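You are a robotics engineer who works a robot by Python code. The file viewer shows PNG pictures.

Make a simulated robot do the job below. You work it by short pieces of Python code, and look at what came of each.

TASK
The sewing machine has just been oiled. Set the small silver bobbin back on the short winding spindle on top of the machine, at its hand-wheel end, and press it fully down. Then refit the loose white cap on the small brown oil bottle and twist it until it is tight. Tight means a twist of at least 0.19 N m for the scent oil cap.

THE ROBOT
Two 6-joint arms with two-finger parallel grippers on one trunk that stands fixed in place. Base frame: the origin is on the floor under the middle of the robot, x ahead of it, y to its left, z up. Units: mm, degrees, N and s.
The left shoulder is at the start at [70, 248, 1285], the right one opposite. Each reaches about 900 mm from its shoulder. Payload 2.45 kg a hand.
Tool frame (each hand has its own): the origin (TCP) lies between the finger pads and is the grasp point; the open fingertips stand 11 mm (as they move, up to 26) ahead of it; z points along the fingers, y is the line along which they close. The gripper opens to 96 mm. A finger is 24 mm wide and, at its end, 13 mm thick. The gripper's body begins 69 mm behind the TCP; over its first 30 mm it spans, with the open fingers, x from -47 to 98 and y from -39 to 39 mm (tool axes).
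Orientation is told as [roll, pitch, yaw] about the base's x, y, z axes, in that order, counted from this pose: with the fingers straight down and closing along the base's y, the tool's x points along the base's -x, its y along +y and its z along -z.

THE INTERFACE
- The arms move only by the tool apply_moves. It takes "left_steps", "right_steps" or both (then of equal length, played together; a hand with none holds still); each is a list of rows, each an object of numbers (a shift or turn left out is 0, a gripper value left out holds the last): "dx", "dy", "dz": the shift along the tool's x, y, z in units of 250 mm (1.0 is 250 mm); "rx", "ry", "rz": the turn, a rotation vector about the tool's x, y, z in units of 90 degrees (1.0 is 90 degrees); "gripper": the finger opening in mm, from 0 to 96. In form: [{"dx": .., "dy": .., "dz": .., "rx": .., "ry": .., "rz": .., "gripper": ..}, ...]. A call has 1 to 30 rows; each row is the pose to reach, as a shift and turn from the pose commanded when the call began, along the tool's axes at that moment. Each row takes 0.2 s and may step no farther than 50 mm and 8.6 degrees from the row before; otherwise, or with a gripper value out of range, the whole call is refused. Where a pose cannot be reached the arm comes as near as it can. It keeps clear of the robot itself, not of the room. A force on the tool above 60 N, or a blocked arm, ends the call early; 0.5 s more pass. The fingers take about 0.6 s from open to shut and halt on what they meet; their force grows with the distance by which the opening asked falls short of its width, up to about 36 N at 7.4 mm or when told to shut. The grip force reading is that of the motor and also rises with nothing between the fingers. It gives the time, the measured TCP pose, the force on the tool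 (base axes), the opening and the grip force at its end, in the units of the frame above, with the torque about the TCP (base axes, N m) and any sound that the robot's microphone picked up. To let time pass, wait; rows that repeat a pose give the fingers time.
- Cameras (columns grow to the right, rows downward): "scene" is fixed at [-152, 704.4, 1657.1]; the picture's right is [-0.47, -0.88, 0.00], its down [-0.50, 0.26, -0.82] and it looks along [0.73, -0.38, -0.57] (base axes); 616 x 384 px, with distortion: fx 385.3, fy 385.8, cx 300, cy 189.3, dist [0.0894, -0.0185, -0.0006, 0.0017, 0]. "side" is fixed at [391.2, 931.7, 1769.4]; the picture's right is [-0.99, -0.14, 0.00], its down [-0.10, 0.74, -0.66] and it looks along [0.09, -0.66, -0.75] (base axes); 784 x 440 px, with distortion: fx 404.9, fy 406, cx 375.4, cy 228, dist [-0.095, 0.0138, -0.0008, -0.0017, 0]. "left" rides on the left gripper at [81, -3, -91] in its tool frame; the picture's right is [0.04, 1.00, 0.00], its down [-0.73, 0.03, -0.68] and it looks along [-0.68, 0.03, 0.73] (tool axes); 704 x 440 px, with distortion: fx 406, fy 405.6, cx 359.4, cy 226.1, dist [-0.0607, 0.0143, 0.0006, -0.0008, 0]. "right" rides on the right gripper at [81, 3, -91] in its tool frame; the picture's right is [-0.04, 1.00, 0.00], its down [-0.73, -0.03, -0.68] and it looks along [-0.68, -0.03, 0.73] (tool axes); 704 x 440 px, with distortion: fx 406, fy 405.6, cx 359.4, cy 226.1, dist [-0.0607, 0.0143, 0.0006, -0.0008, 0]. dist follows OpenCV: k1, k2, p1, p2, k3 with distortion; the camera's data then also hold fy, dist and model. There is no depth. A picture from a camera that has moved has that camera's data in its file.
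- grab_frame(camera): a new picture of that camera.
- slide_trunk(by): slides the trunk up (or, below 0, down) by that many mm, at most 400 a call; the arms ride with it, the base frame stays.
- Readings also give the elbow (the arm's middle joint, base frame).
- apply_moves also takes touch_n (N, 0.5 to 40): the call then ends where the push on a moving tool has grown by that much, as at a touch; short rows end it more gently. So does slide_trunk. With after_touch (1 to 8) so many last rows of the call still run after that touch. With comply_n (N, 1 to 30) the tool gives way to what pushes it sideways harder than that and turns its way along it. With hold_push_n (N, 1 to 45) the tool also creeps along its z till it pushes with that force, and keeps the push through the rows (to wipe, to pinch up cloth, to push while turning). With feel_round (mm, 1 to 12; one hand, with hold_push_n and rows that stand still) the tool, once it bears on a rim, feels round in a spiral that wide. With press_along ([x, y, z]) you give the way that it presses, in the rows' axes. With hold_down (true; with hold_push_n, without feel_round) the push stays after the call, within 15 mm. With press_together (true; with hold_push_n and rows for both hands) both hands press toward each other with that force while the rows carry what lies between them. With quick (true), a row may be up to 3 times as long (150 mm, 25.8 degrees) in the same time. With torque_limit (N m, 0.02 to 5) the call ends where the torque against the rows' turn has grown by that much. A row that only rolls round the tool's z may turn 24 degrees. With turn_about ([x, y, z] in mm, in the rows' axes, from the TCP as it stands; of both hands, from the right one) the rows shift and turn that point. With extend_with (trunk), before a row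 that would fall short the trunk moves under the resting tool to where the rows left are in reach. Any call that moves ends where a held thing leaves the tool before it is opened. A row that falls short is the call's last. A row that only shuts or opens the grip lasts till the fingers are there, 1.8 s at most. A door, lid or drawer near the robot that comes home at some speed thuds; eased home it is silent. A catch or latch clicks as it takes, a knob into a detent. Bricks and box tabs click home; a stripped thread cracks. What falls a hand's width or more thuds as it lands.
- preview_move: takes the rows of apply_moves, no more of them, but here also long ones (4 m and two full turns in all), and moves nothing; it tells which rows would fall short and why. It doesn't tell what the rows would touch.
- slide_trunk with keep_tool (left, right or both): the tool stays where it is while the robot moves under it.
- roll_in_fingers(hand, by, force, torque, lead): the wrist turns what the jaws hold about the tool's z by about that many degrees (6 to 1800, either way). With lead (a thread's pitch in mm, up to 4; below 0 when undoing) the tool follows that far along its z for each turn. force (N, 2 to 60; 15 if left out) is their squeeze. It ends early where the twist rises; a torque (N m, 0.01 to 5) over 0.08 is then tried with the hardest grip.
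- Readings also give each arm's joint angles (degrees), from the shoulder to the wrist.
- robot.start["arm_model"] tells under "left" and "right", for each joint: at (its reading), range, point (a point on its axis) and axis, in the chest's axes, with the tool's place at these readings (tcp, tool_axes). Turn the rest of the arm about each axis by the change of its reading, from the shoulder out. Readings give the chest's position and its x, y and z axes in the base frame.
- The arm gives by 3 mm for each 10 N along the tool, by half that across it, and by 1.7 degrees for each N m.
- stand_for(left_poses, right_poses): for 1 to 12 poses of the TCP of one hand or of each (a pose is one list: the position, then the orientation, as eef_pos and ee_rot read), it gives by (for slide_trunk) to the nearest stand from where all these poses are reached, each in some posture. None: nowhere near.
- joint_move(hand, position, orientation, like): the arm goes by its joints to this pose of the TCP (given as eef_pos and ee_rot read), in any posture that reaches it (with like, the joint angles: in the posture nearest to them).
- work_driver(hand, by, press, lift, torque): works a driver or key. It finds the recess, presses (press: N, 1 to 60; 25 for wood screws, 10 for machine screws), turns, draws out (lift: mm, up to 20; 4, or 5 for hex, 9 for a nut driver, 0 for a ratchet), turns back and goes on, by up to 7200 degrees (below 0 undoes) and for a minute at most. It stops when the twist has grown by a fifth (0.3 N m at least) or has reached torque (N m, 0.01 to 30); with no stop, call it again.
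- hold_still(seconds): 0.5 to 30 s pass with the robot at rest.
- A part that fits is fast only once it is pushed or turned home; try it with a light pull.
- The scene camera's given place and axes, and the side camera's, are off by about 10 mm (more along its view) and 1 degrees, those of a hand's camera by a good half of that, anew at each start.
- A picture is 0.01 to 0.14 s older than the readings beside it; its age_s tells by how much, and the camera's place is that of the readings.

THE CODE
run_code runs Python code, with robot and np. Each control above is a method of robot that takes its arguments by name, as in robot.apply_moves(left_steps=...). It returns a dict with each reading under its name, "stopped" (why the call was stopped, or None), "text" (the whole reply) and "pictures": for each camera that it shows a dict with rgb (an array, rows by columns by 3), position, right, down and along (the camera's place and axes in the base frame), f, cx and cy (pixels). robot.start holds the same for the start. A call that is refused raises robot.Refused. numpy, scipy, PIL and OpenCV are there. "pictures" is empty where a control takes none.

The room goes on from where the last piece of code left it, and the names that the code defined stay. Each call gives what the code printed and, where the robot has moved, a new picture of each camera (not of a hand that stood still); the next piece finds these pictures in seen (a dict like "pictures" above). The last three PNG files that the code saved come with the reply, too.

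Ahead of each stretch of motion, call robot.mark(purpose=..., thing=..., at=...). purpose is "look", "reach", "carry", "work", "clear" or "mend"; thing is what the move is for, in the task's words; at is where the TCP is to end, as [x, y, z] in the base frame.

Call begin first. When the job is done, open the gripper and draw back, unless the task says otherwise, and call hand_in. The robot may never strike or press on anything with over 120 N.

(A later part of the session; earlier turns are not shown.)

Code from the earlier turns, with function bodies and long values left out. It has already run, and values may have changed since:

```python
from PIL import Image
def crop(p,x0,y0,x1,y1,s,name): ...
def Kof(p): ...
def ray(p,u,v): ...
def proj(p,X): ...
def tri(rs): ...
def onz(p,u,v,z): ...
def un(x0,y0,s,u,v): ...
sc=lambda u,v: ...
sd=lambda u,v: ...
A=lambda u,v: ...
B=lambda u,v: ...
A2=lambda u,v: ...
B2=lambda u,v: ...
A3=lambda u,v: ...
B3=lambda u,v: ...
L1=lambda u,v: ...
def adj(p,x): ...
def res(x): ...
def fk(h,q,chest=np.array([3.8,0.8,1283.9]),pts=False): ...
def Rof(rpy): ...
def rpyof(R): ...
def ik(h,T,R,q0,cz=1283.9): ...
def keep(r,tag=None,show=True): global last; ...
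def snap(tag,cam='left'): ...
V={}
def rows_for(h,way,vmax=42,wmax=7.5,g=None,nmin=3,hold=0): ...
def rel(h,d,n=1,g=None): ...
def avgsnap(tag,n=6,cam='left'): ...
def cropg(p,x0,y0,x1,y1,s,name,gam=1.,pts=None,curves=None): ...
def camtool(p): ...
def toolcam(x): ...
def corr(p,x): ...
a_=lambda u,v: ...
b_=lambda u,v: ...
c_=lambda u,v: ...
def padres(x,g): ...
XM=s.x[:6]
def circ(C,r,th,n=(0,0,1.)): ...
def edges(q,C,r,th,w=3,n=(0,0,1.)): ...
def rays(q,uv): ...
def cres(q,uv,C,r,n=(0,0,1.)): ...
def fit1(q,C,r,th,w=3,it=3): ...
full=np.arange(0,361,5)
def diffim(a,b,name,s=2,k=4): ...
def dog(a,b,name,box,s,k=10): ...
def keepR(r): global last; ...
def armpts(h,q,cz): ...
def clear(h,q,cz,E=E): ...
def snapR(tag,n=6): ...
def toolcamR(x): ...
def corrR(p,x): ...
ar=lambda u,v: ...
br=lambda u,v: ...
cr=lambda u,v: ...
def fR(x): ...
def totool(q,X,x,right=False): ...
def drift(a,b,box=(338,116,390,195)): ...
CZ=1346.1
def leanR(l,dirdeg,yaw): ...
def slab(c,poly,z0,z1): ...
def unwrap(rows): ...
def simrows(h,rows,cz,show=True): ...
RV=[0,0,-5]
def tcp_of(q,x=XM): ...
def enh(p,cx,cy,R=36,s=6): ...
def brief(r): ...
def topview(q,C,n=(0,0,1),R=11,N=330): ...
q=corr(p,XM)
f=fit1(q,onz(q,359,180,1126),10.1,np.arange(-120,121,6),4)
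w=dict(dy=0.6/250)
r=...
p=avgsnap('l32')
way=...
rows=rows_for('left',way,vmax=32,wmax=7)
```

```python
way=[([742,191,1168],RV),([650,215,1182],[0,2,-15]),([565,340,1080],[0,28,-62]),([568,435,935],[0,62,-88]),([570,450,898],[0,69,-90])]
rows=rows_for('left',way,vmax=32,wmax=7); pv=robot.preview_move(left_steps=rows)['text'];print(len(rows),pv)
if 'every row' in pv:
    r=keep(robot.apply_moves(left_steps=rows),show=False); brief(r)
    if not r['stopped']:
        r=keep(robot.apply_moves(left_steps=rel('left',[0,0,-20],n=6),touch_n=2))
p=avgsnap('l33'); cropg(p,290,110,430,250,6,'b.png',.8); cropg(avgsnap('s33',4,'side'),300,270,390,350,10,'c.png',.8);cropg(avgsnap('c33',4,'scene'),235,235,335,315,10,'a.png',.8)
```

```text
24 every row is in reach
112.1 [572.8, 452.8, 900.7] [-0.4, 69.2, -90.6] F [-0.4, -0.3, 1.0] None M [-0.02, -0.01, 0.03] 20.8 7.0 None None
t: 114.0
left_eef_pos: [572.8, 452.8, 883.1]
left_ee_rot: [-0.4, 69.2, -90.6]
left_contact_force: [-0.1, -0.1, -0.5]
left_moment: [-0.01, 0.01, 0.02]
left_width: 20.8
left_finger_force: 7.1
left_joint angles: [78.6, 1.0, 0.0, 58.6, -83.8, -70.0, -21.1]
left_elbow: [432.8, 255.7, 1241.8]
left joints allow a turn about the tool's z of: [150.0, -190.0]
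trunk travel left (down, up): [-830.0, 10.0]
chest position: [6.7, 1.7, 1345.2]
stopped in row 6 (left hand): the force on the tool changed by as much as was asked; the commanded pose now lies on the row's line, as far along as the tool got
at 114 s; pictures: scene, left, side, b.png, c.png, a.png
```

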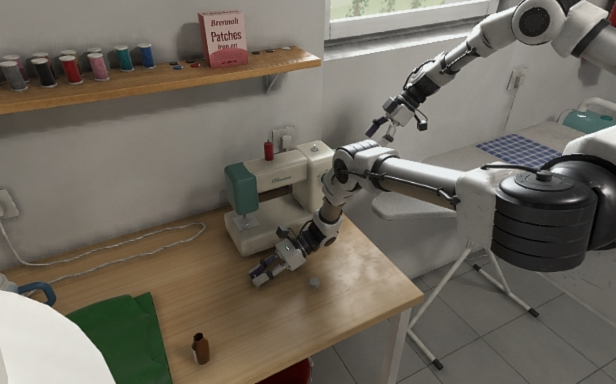

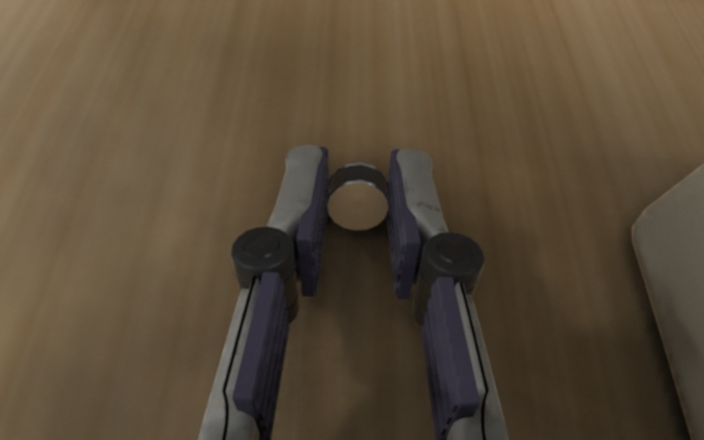

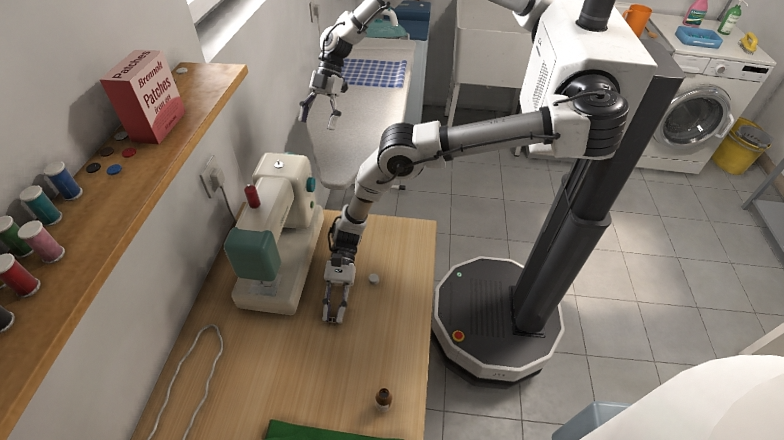

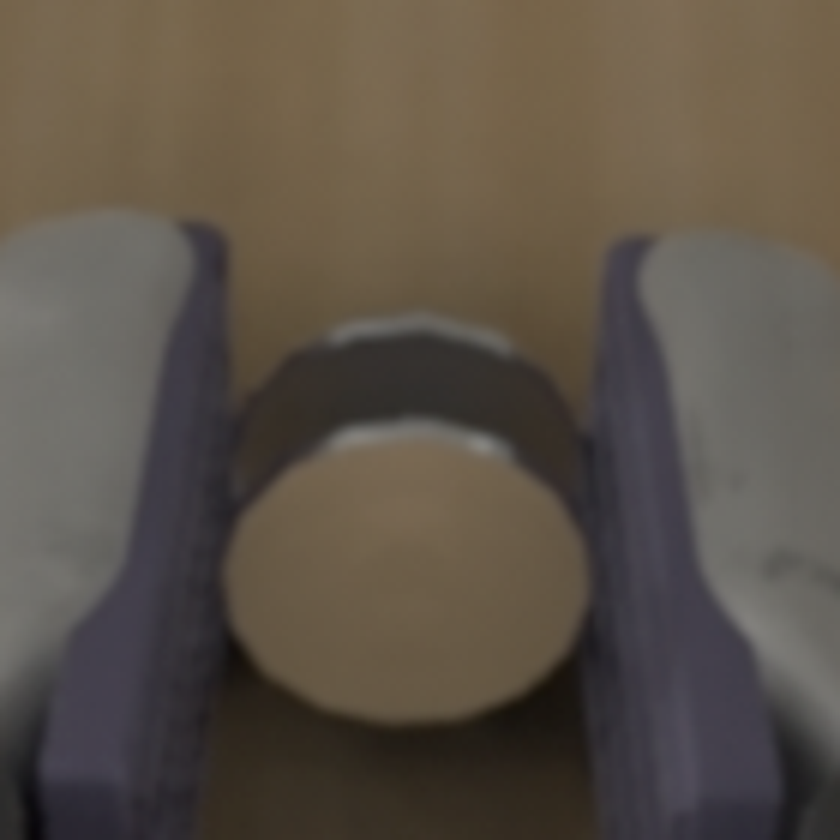

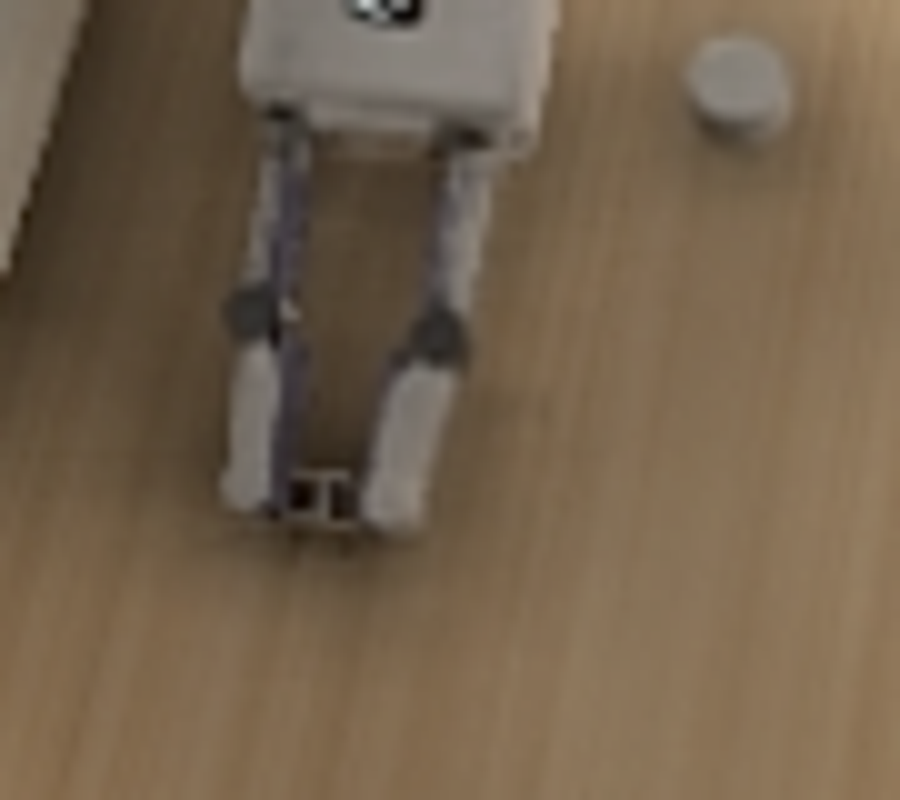

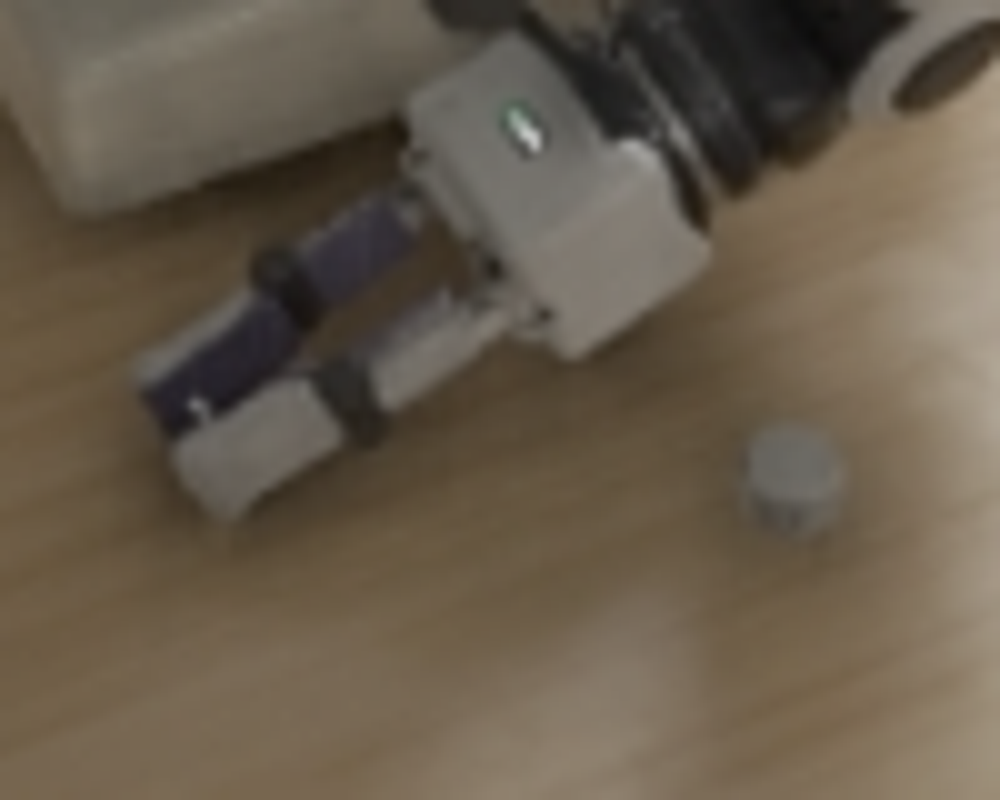

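```python
r=keep(robot.apply_moves(left_steps=[dict(gripper=25.5)]*2),show=False); brief(r)
p=avgsnap('l34'); q=corr(p,XM)
C=np.array([572.5,466.3,869.2])
cropg(p,290,130,430,270,6,'b.png',.7,curves=[proj(q,circ(C+[0,d,0],10.3,full,(0,1,0))) for d in(-5.75,5.75)])
print(tcp_of(q)[0])
```

```text
114.8 [572.0, 451.2, 883.0] [-0.5, 69.2, -90.6] F [-0.8, 0.2, 0.5] [-0.16, 0.07, -0.13] M [0.01, 0.01, -0.02] 25.1 0.1 None None
[572.36 452.2  882.99]
at 115 s; pictures: scene, left, side, b.png
```

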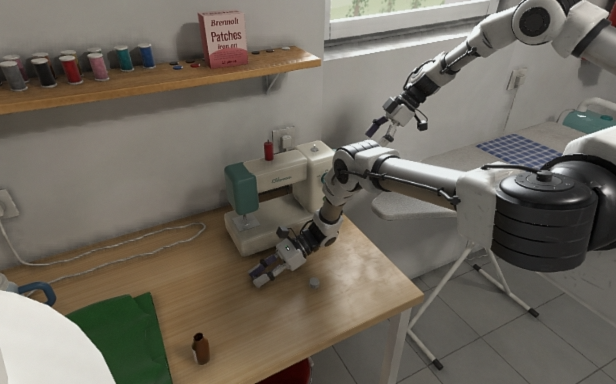

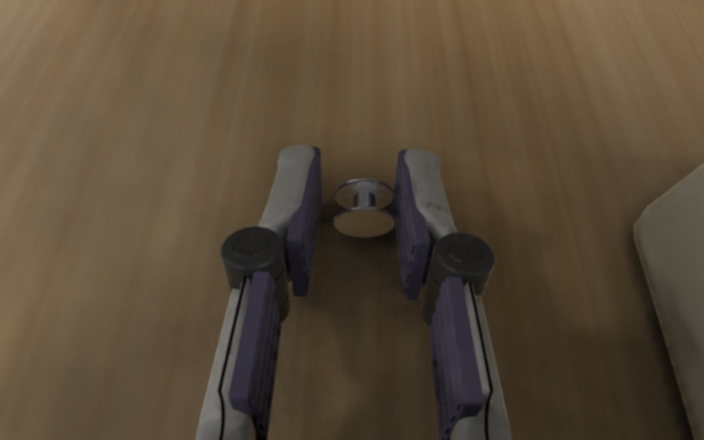

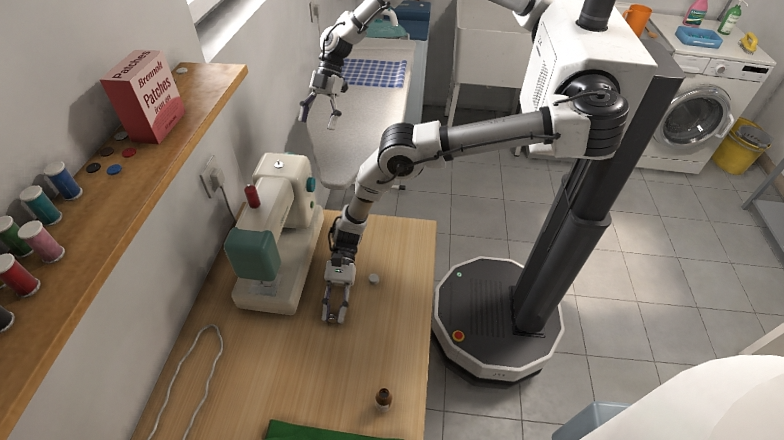

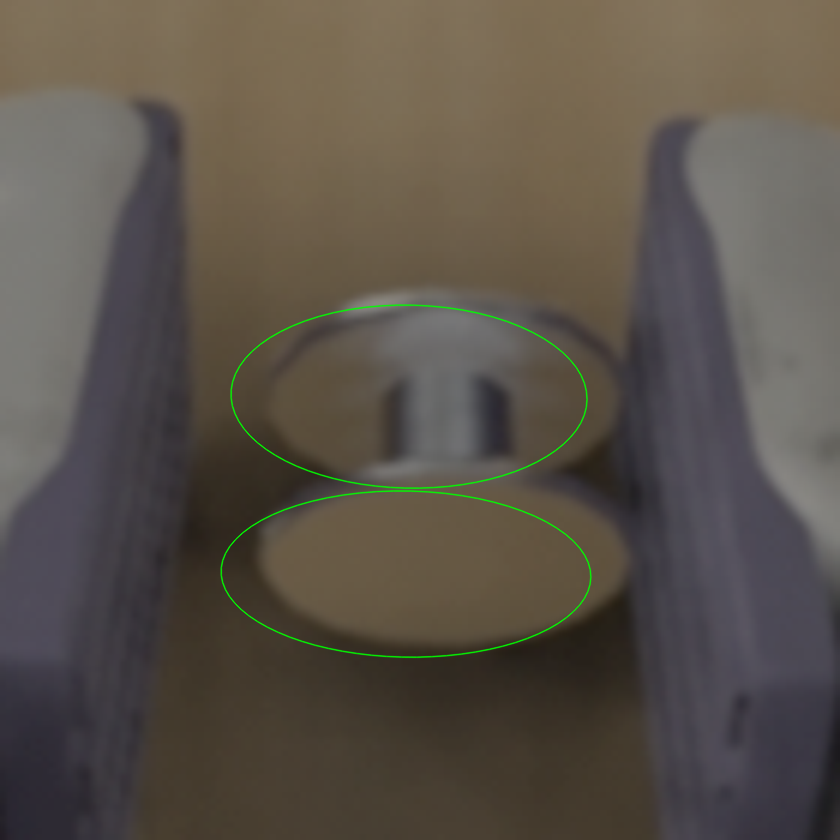

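```python
def swing(yb,th,gap,x=574.5,y0=3,k=17):
    t=np.radians(th); return ([x,yb+y0*np.cos(t)-k*np.sin(t),859+gap+26.3*np.cos(t)+12*np.sin(t)],[0,th,-90])
rows=rows_for('left',[swing(467.3,th,g) for th,g in ((55,4.5),(40,5),(25,5),(12,4.5),(0,3.5))],vmax=20,wmax=6.5,g=32)
pv=robot.preview_move(left_steps=rows)['text'];print(len(rows),pv)
if 'every row' in pv:
    r=keep(robot.apply_moves(left_steps=rows))
p=avgsnap('l35'); q=corr(p,XM); C=np.array([574.7,467.3,869.2])
cropg(p,290,130,430,270,6,'b.png',.7,curves=[proj(q,circ(C+[0,d,0],10.3,full,(0,1,0))) for d in(-5.75,5.75)])
print(tcp_of(q)[0],totool(q,C,XM))
```

```text
12 every row is in reach
t: 118.2
left_eef_pos: [574.1, 470.4, 887.8]
left_ee_rot: [0.4, -0.3, -89.8]
left_contact_force: [0.1, 0.0, -0.7]
left_moment: [0.01, -0.02, 0.0]
left_width: 32.1
left_finger_force: 0.0
left_joint angles: [97.9, 25.7, 0.0, 70.5, -6.8, -26.1, -109.2]
left_elbow: [410.4, 410.0, 1363.1]
left joints allow a turn about the tool's z of: [60.0, -280.0]
trunk travel left (down, up): [-830.0, 10.0]
chest position: [7.0, 2.5, 1345.8]
[574.6  470.6  887.76] [-3.25 -0.09 18.56]
at 118 s; pictures: scene, left, side, b.png
```

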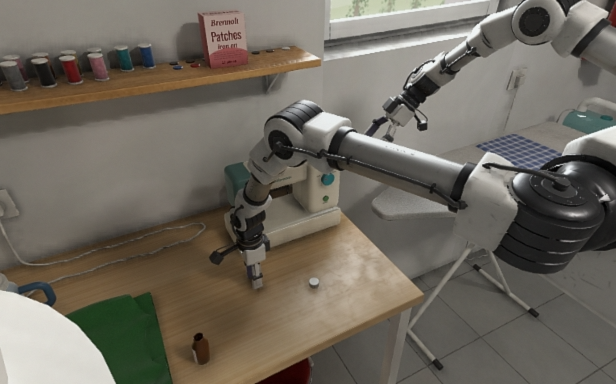

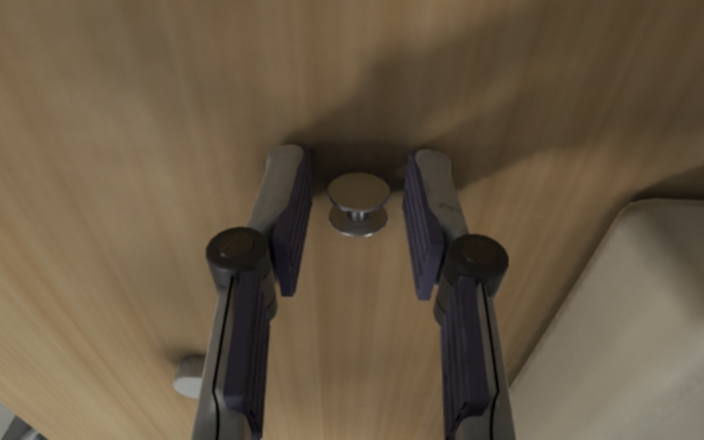

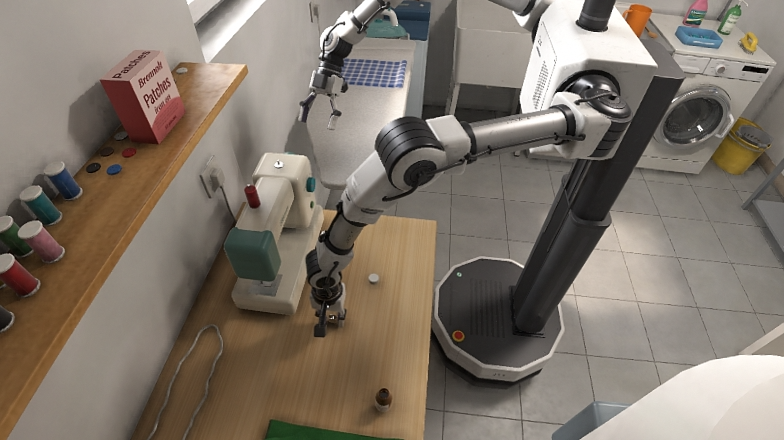

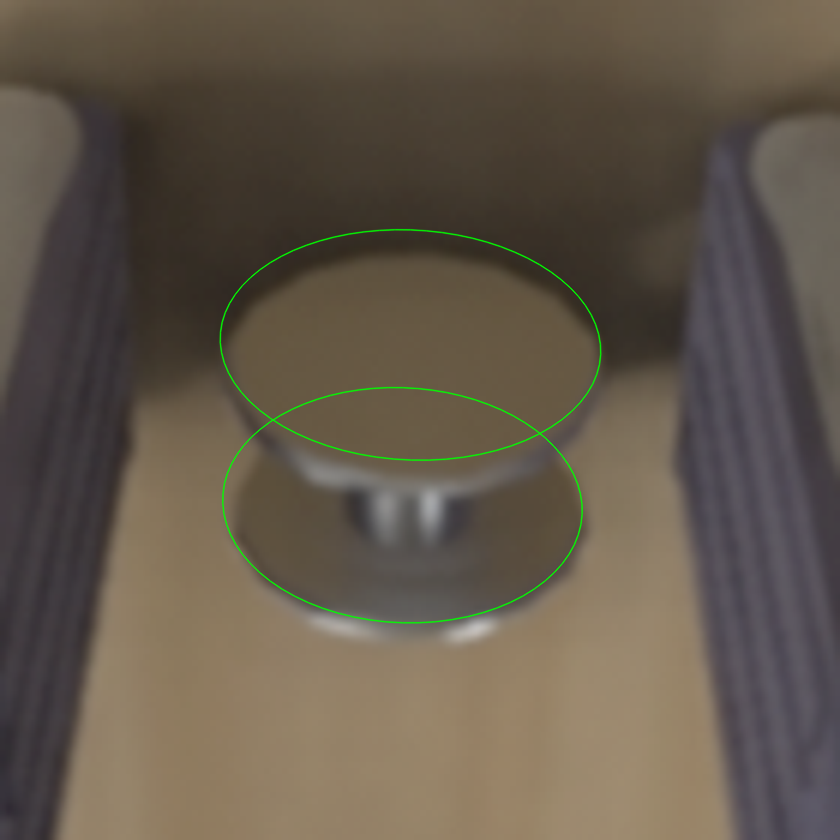

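```python
w=dict(dx=-2/250)
r=keep(robot.apply_moves(left_steps=[dict(w,gripper=26),dict(w,gripper=18.2),dict(w)]),show=False); brief(r)
p=avgsnap('l36'); cropg(p,290,130,430,270,6,'a.png',.7)
if 20<r['left_width']<21.8:
    rows=rows_for('left',[swing(466,th,g) for th,g in ((12,7),(30,8),(52,5))],vmax=20,wmax=6.5)
    r=keep(robot.apply_moves(left_steps=rows),show=False); brief(r)
    if not r['stopped']:
        r=keep(robot.apply_moves(left_steps=rel('left',[0,0,-9],n=3),touch_n=2),show=False); brief(r)
        if r['stopped'] and 'force' in r['stopped']:
            r=keep(robot.apply_moves(left_steps=[dict(gripper=25.5)]*2),show=False); brief(r)
p=avgsnap('l37'); q=corr(p,XM); cropg(p,290,130,430,270,6,'b.png',.7)
```

```text
119.1 [575.6, 468.2, 887.1] [0.1, 0.0, -89.8] F [-0.2, -0.9, -0.2] [0.27, -0.19, 0.32] M [0.03, -0.01, 0.0] 20.0 4.8 None None
at 119 s; pictures: scene, left, side, a.png, b.png
```

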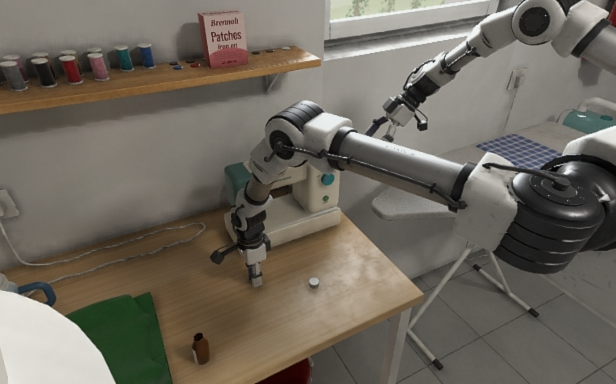

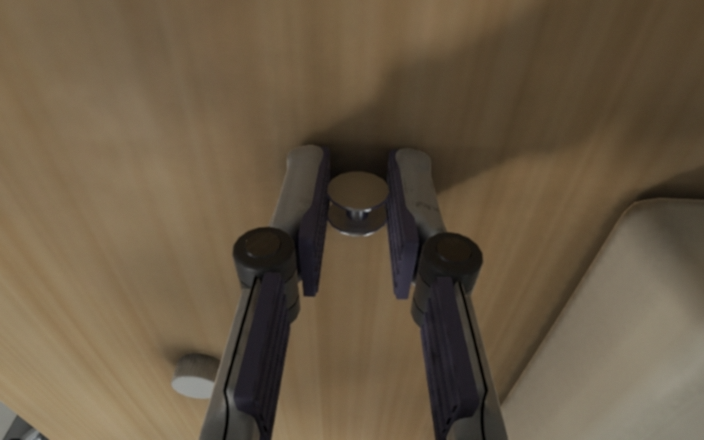

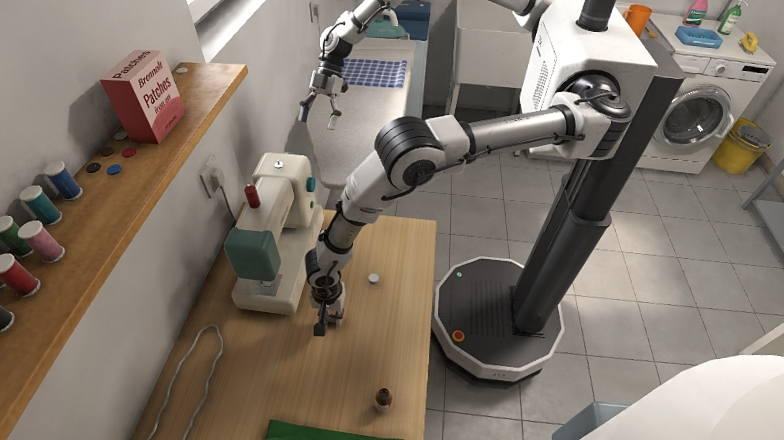

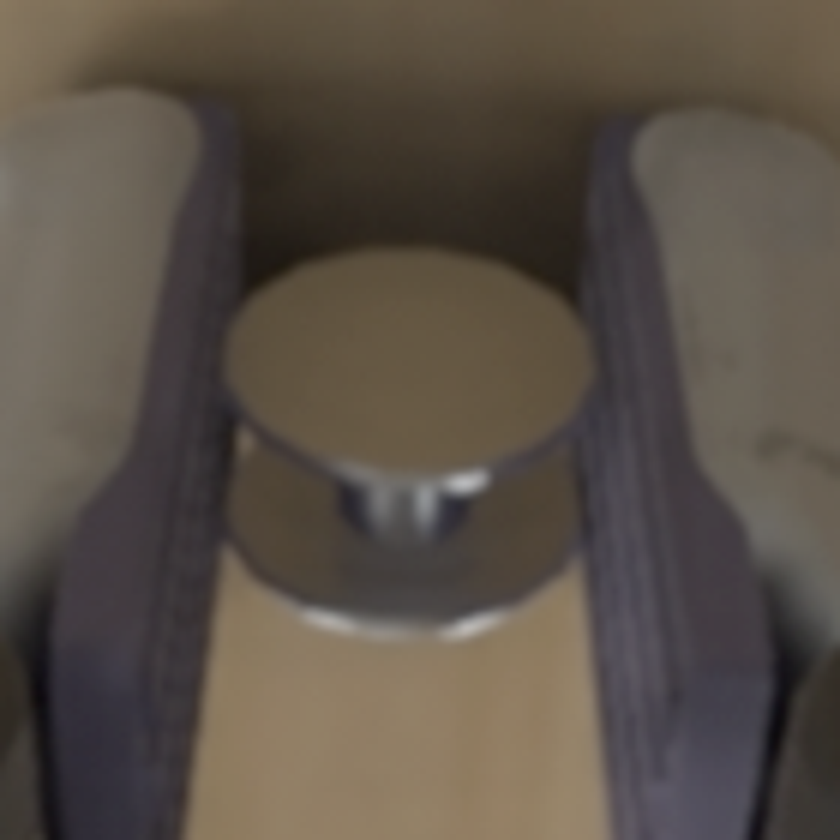

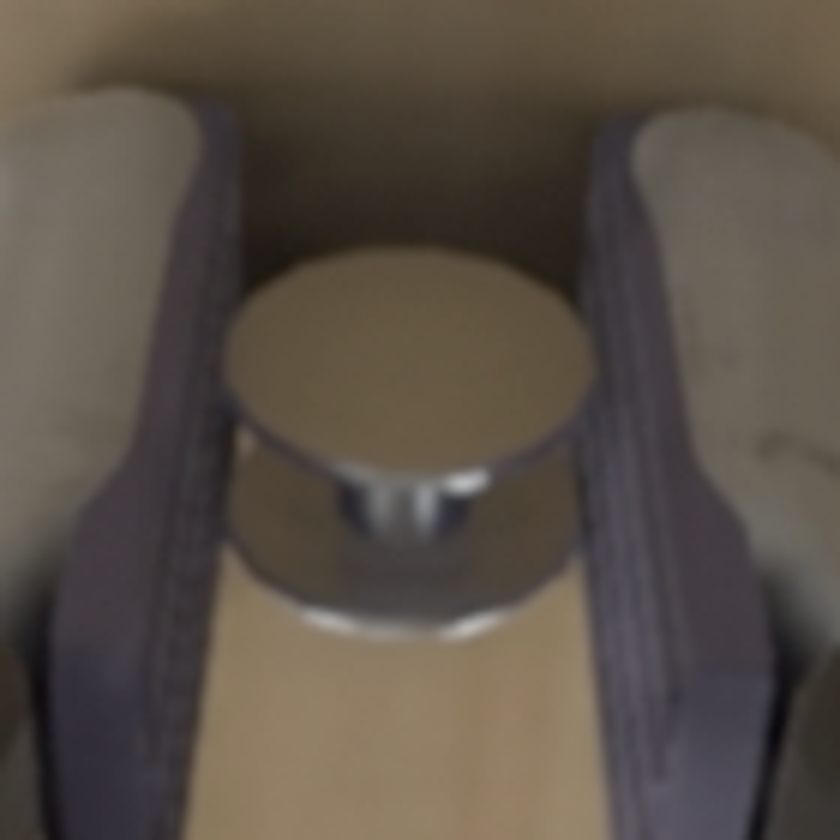

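```python
rows=rows_for('left',[swing(466,th,g) for th,g in ((12,7),(30,8),(52,5))],vmax=20,wmax=6.5)
r=keep(robot.apply_moves(left_steps=rows),show=False); brief(r)
if not r['stopped']:
    r=keep(robot.apply_moves(left_steps=rel('left',[0,0,-10],n=3),touch_n=2),show=False); brief(r)
    p=avgsnap('l36b'); cropg(p,290,130,430,270,6,'a.png',.7)
    if r['stopped'] and 'force' in r['stopped']:
        r=keep(robot.apply_moves(left_steps=[dict(gripper=25.5)]*2),show=False); brief(r)
p=avgsnap('l37'); q=corr(p,XM); cropg(p,290,130,430,270,6,'b.png',.7)
```

```text
121.4 [575.3, 453.8, 890.5] [0.6, 51.6, -89.7] F [0.6, 0.0, -0.2] None M [-0.01, 0.0, 0.03] 20.0 4.1 None None
122.6 [575.9, 455.8, 885.9] [0.4, 51.9, -89.8] F [-1.3, 0.0, -0.6] None M [0.03, -0.02, 0.02] 20.0 4.7 None stopped in row 3 (left hand): the force on the tool changed by as much as was asked; the commanded pose now lies on the row's line, as far along as the tool got
123.3 [573.9, 456.5, 885.4] [0.1, 51.9, -90.0] F [0.5, 0.8, 0.5] [0.25, 0.12, 0.9] M [-0.01, 0.02, 0.02] 25.6 0.1 None None
at 123 s; pictures: scene, left, side, a.png, b.png
```

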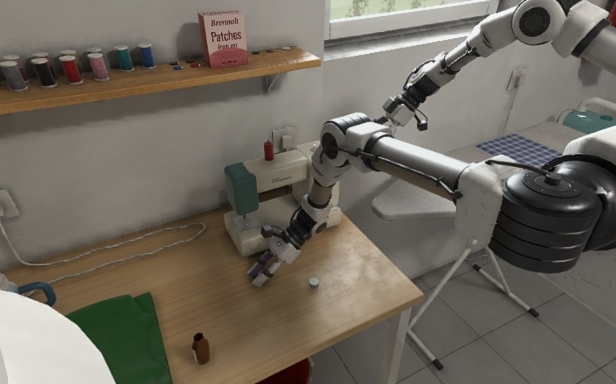

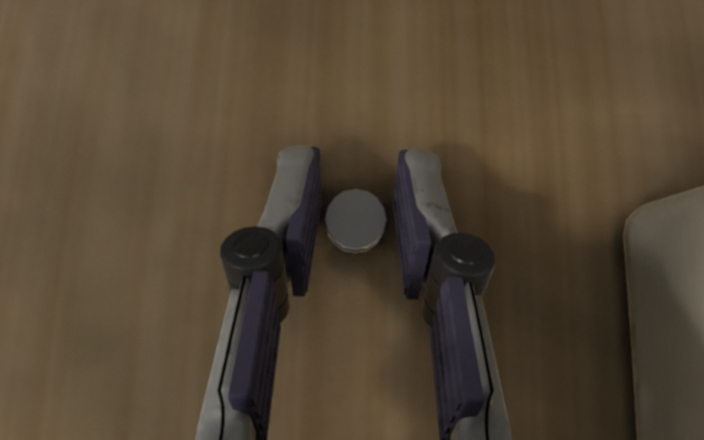

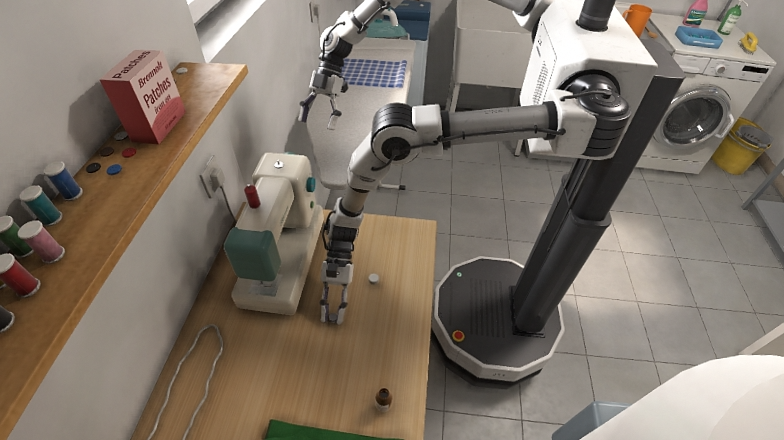

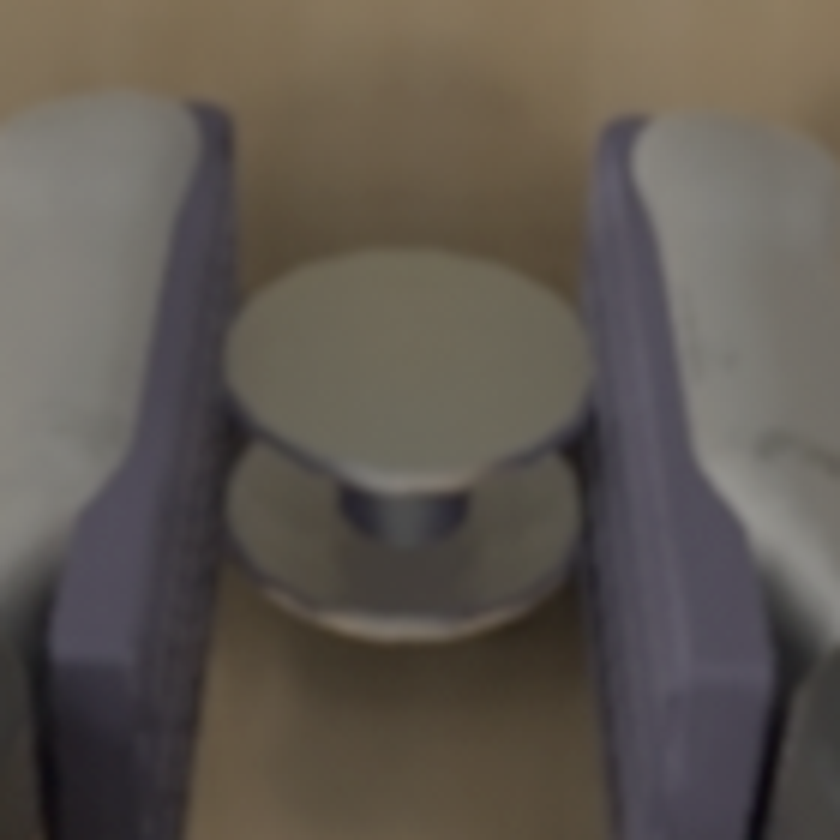

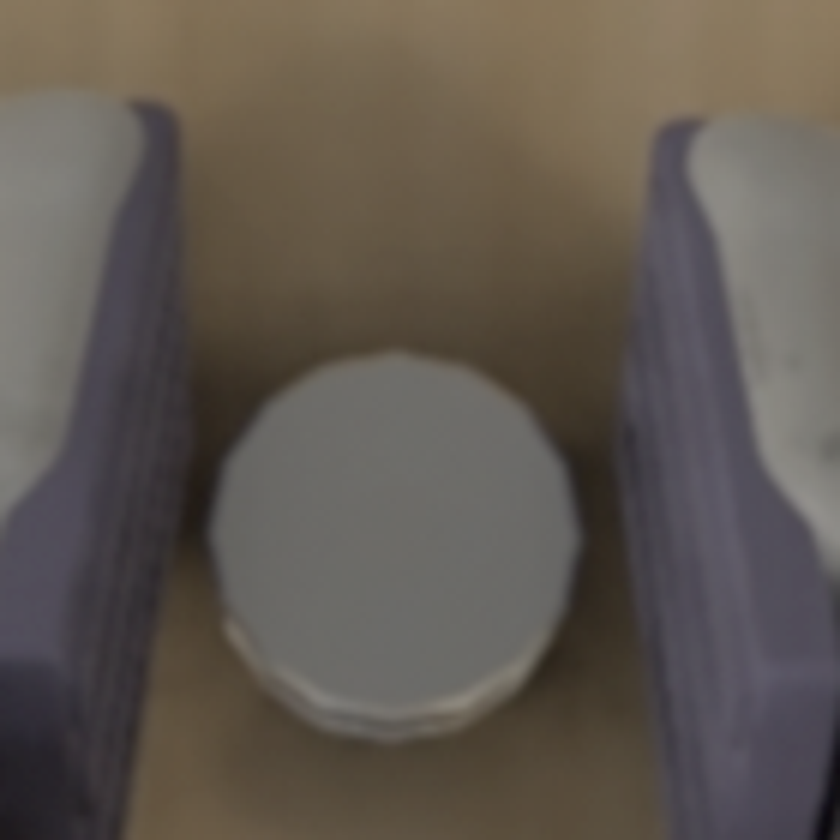

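```python
f=fit1(q,onz(q,*un(290,130,6,396,531),870.5),10.1,full,2); print(f[0],f[1],f[3]); Bf=f[0]
robot.mark(purpose='reach',thing='small silver bobbin',at=[float(Bf[0]),float(Bf[1]+3),885.5])
rows=rows_for('left',[swing(Bf[1],th,g,x=Bf[0],y0=3,k=12) for th,g in ((40,4.5),(25,5),(12,5),(0,4.5))],vmax=20,wmax=6.5,g=31)
r=keep(robot.apply_moves(left_steps=rows),show=False); brief(r)
p=avgsnap('l38'); q=corr(p,XM)
f=fit1(q,Bf,10.1,np.arange(-220,41,8),5); print(f[0],f[1],f[3],totool(q,f[0],XM))
cropg(p,290,130,430,270,6,'b.png',.7,curves=[proj(q,circ(f[0],f[1],full))])
Image.fromarray(np.hstack([enh(V['l37'],356,218),enh(V['l38'],358,202),enh(V['l36b'],358,190)])).save('a.png')
```

```text
[573.83 461.01 870.5 ] 10.199828911758685 0.19226390611085664
125.8 [573.5, 462.2, 890.4] [0.1, 0.1, -89.9] F [-0.2, -0.5, 0.4] None M [0.0, 0.02, 0.0] 30.4 0.0 None None
[573.91 460.88 870.5 ] 9.852411060198673 0.11297050277832087 [-1.61 -0.11 19.73]
at 126 s; pictures: scene, left, side, b.png, a.png
```

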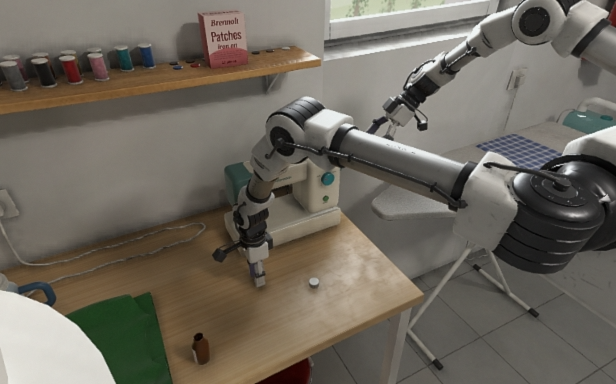

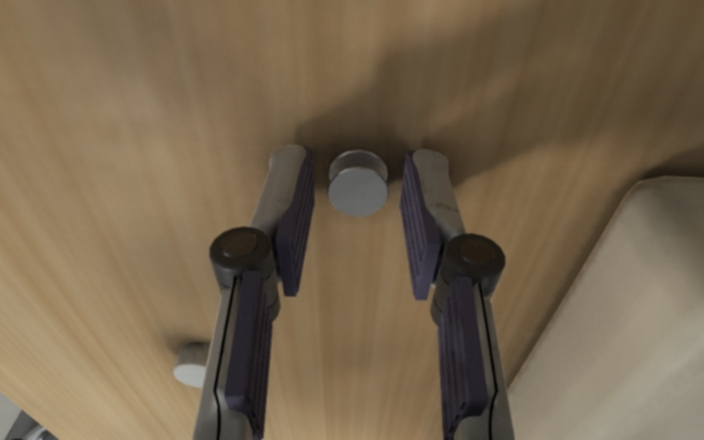

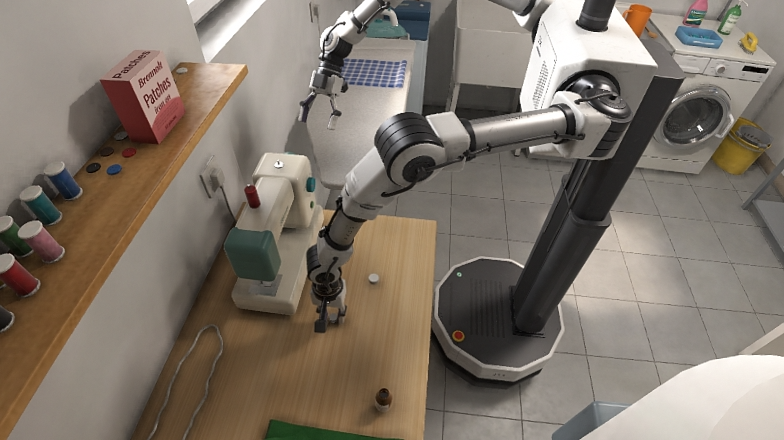

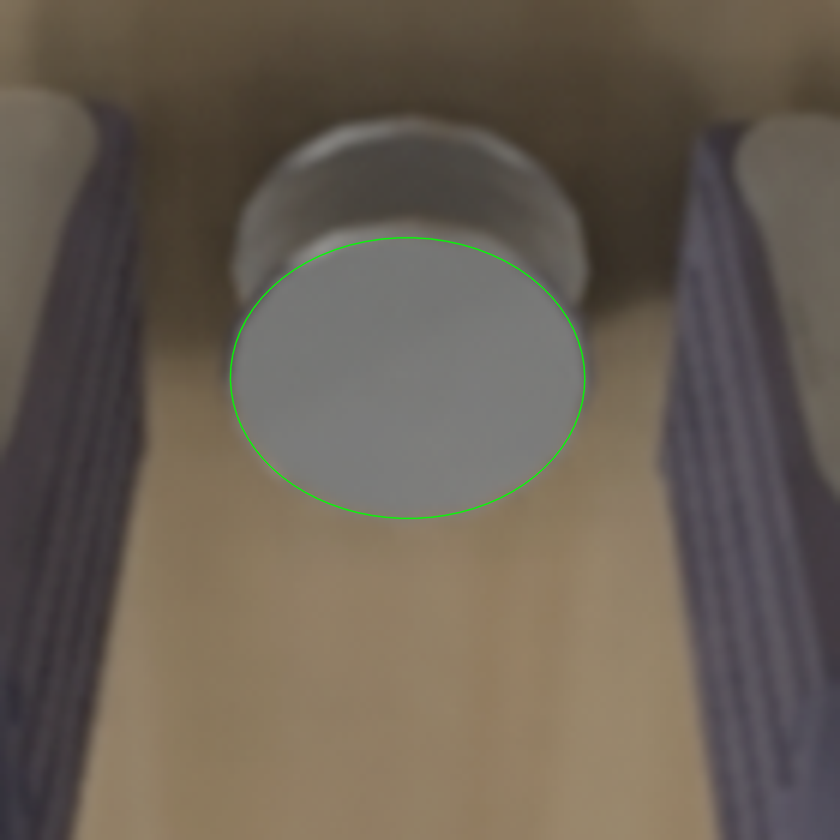

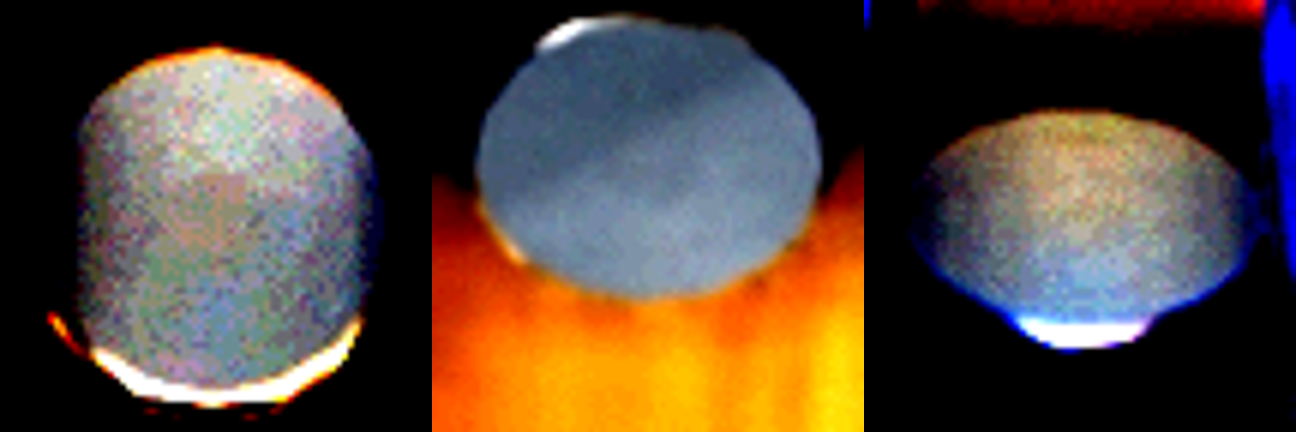

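```python
r=keep(robot.apply_moves(left_steps=[dict(dx=2.4/250,dz=d/250) for d in (2.5,5.5,8.5)],touch_n=3),show=False); brief(r)
if r['left_eef_pos'][2]<888.5:
    row=dict(dz=1.6/250,gripper=25)
    r=keep(robot.apply_moves(left_steps=[row,row,row]),show=False); brief(r)
    if r['left_mean force'][2]>2:
        r=keep(robot.apply_moves(left_steps=[dict(gripper=18.2)]*2),show=False); brief(r)
        p=avgsnap('l39'); cropg(p,290,120,430,250,6,'a.png',.8)
        if 19.7<r['left_width']<21.8:
            robot.mark(purpose='carry',thing='small silver bobbin',at=[745.3,190,1140.5])
            T=np.array(r['left_eef_pos'])
            rows=rows_for('left',[(T+[0,0,25],[0,0,-90]),([575,340,1080],[0,0,-50]),([630,225,1175],[0,0,-15]),([700,194,1178],RV),([745,190,1167],RV)],vmax=30,wmax=7)
            pv=robot.preview_move(left_steps=rows)['text'];print(pv,len(rows))
            if 'every row' in pv:
                r=keep(robot.apply_moves(left_steps=rows),show=False); brief(r)
p=avgsnap('l40'); snapR('r40')
cropg(p,290,110,430,250,7,'b.png',.8); cropg(V['r40'],320,205,410,305,10,'c.png',.7)
```

```text
127.1 [573.8, 466.1, 885.2] [0.1, 0.2, -90.0] F [0.7, -0.4, -0.6] None M [0.01, 0.0, 0.07] 30.4 0.0 None stopped in row 3 (left hand): the force on the tool changed by as much as was asked; the commanded pose now lies on the row's line, as far along as the tool got
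127.7 [573.1, 465.8, 886.0] [0.0, 0.1, -90.0] F [-1.1, 0.2, 3.8] [-0.8, -0.15, 3.2] M [-0.01, 0.0, 0.0] 24.0 0.1 None None
128.8 [573.2, 466.1, 886.0] [0.0, 0.0, -90.0] F [-0.2, 1.1, 4.7] [-0.26, 0.15, 4.26] M [0.03, -0.01, 0.01] 20.6 7.8 None None
every row is in reach 21
133.8 [747.5, 187.5, 1165.9] [0.0, 0.0, -5.1] F [0.0, -0.2, -0.1] None M [-0.02, 0.0, 0.01] 20.6 7.6 None None
at 134 s; pictures: scene, left, side, a.png, b.png, c.png
```

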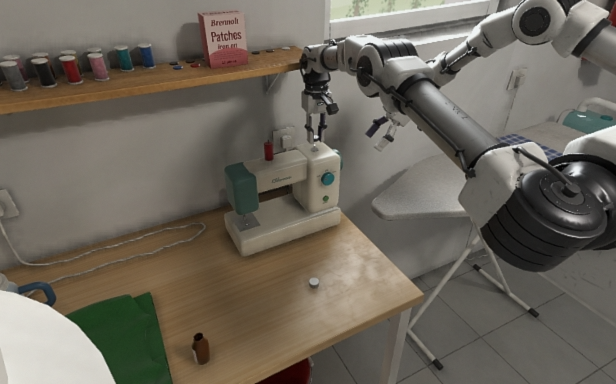

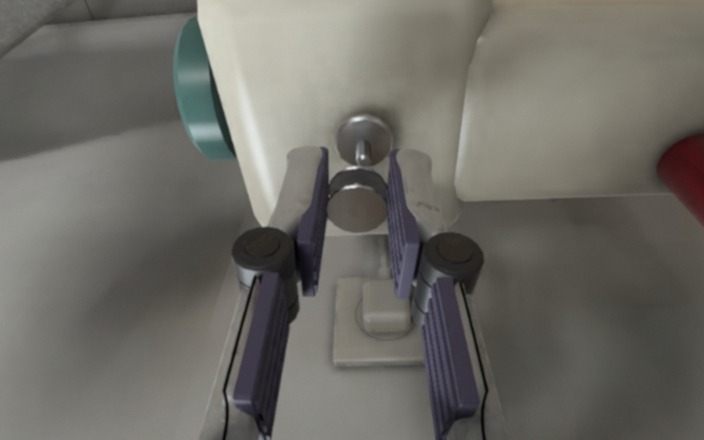

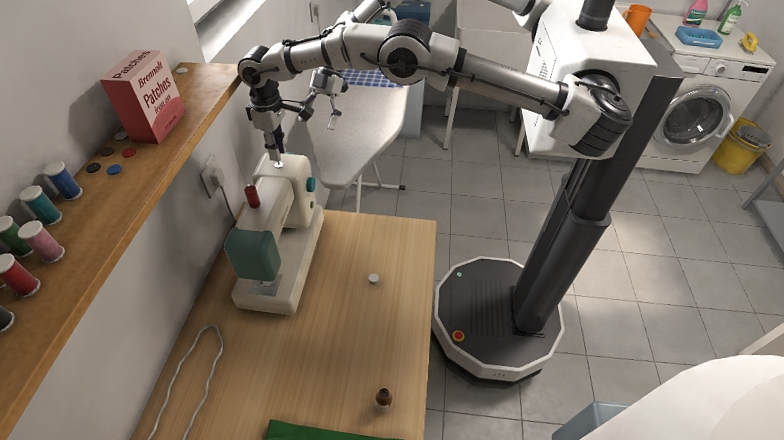

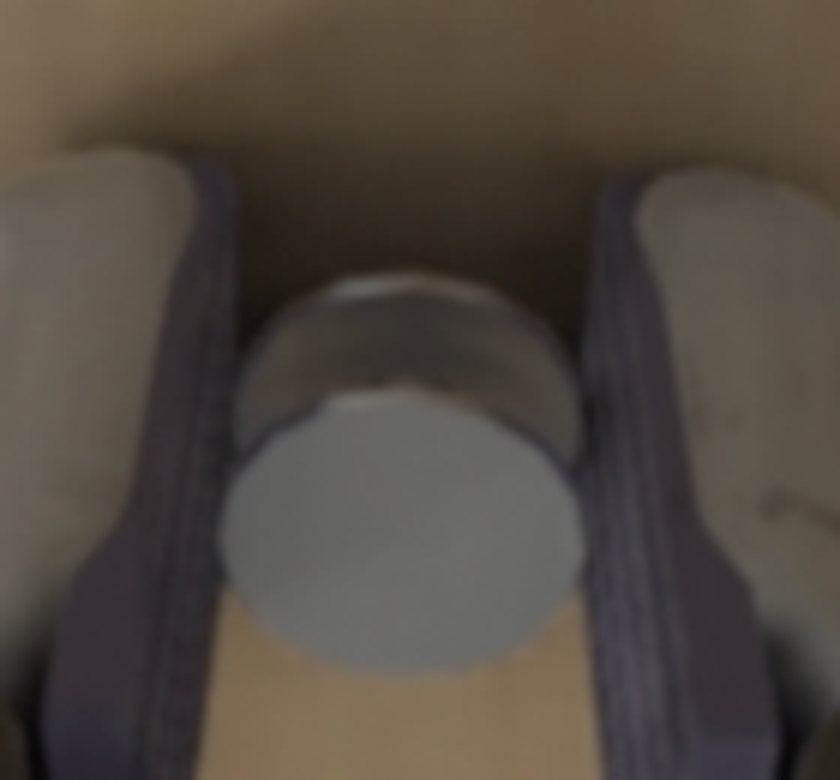

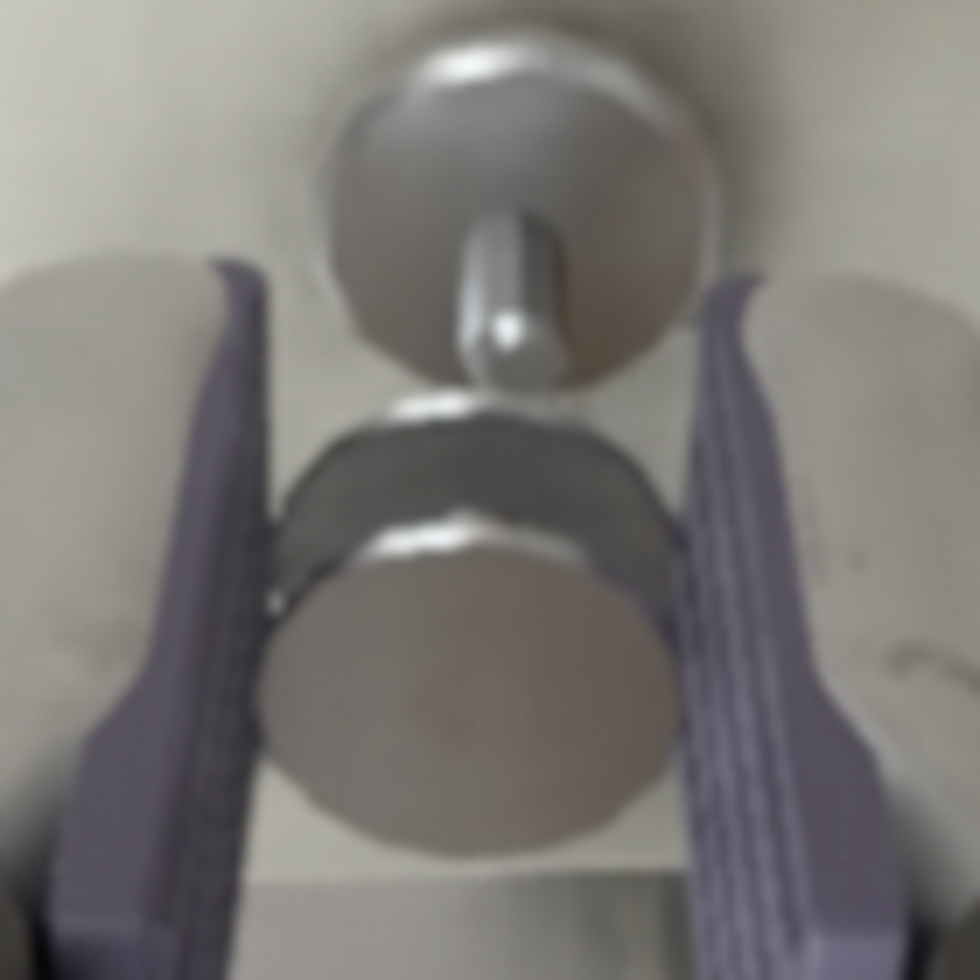

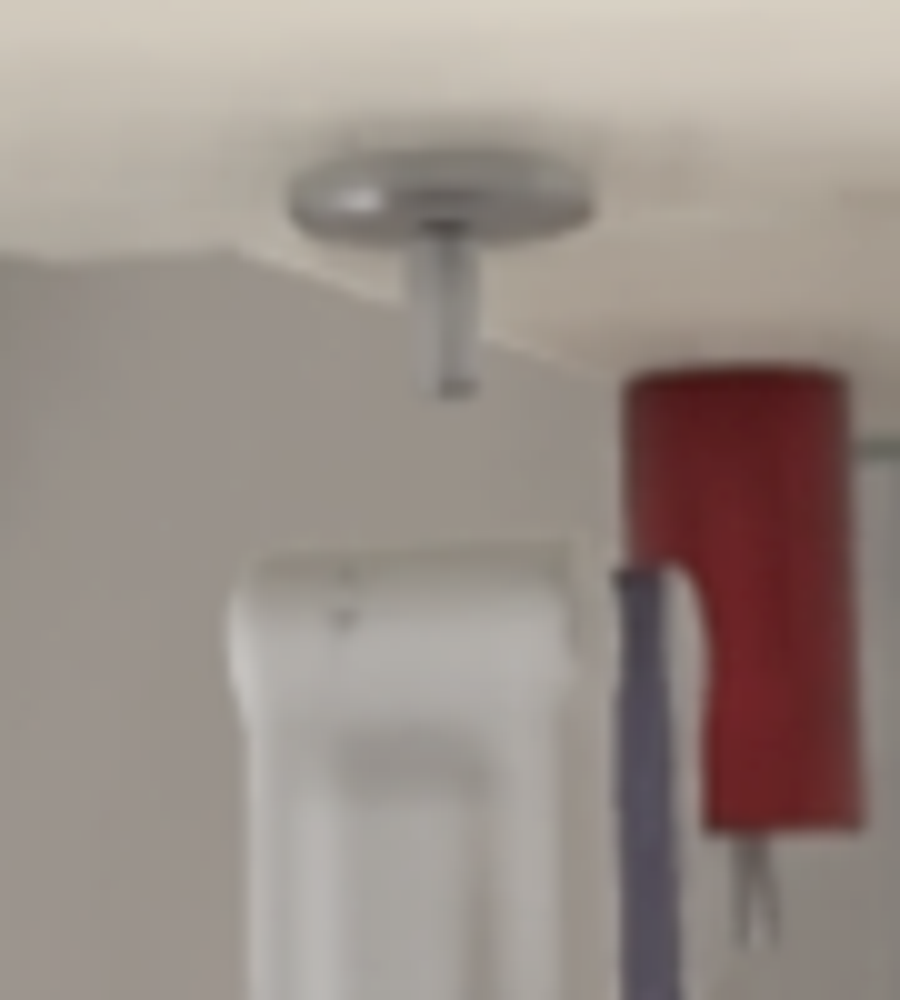

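```python
rows=[dict(dx=2.8/250,dy=2.0/250,dz=d/250) for d in (2,5,8,11,13,15,17,19,21,23,25,27,29)]
r=keep(robot.apply_moves(left_steps=rows,touch_n=2.5))
p=avgsnap('l41'); snapR('r41')
cropg(p,290,110,430,250,7,'b.png',.8); cropg(V['r41'],320,205,410,305,10,'c.png',.7)
```

```text
t: 136.9
left_eef_pos: [745.1, 190.4, 1140.7]
left_ee_rot: [0.0, -0.1, -5.1]
left_contact_force: [3.4, 0.1, -0.5]
left_moment: [-0.01, -0.1, 0.01]
left_width: 20.6
left_finger_force: 7.6
left_joint angles: [108.2, -5.3, 0.0, 38.8, 1.7, -68.8, -0.7]
left_elbow: [434.5, 213.1, 1432.9]
left joints allow a turn about the tool's z of: [170.0, -170.0]
trunk travel left (down, up): [-830.0, 10.0]
chest position: [7.1, -0.8, 1344.6]
heard: snap
stopped in row 13 (left hand): the force on the tool changed by as much as was asked; the commanded pose now lies on the row's line, as far along as the tool got
at 137 s; pictures: scene, left, side, b.png, c.png
```

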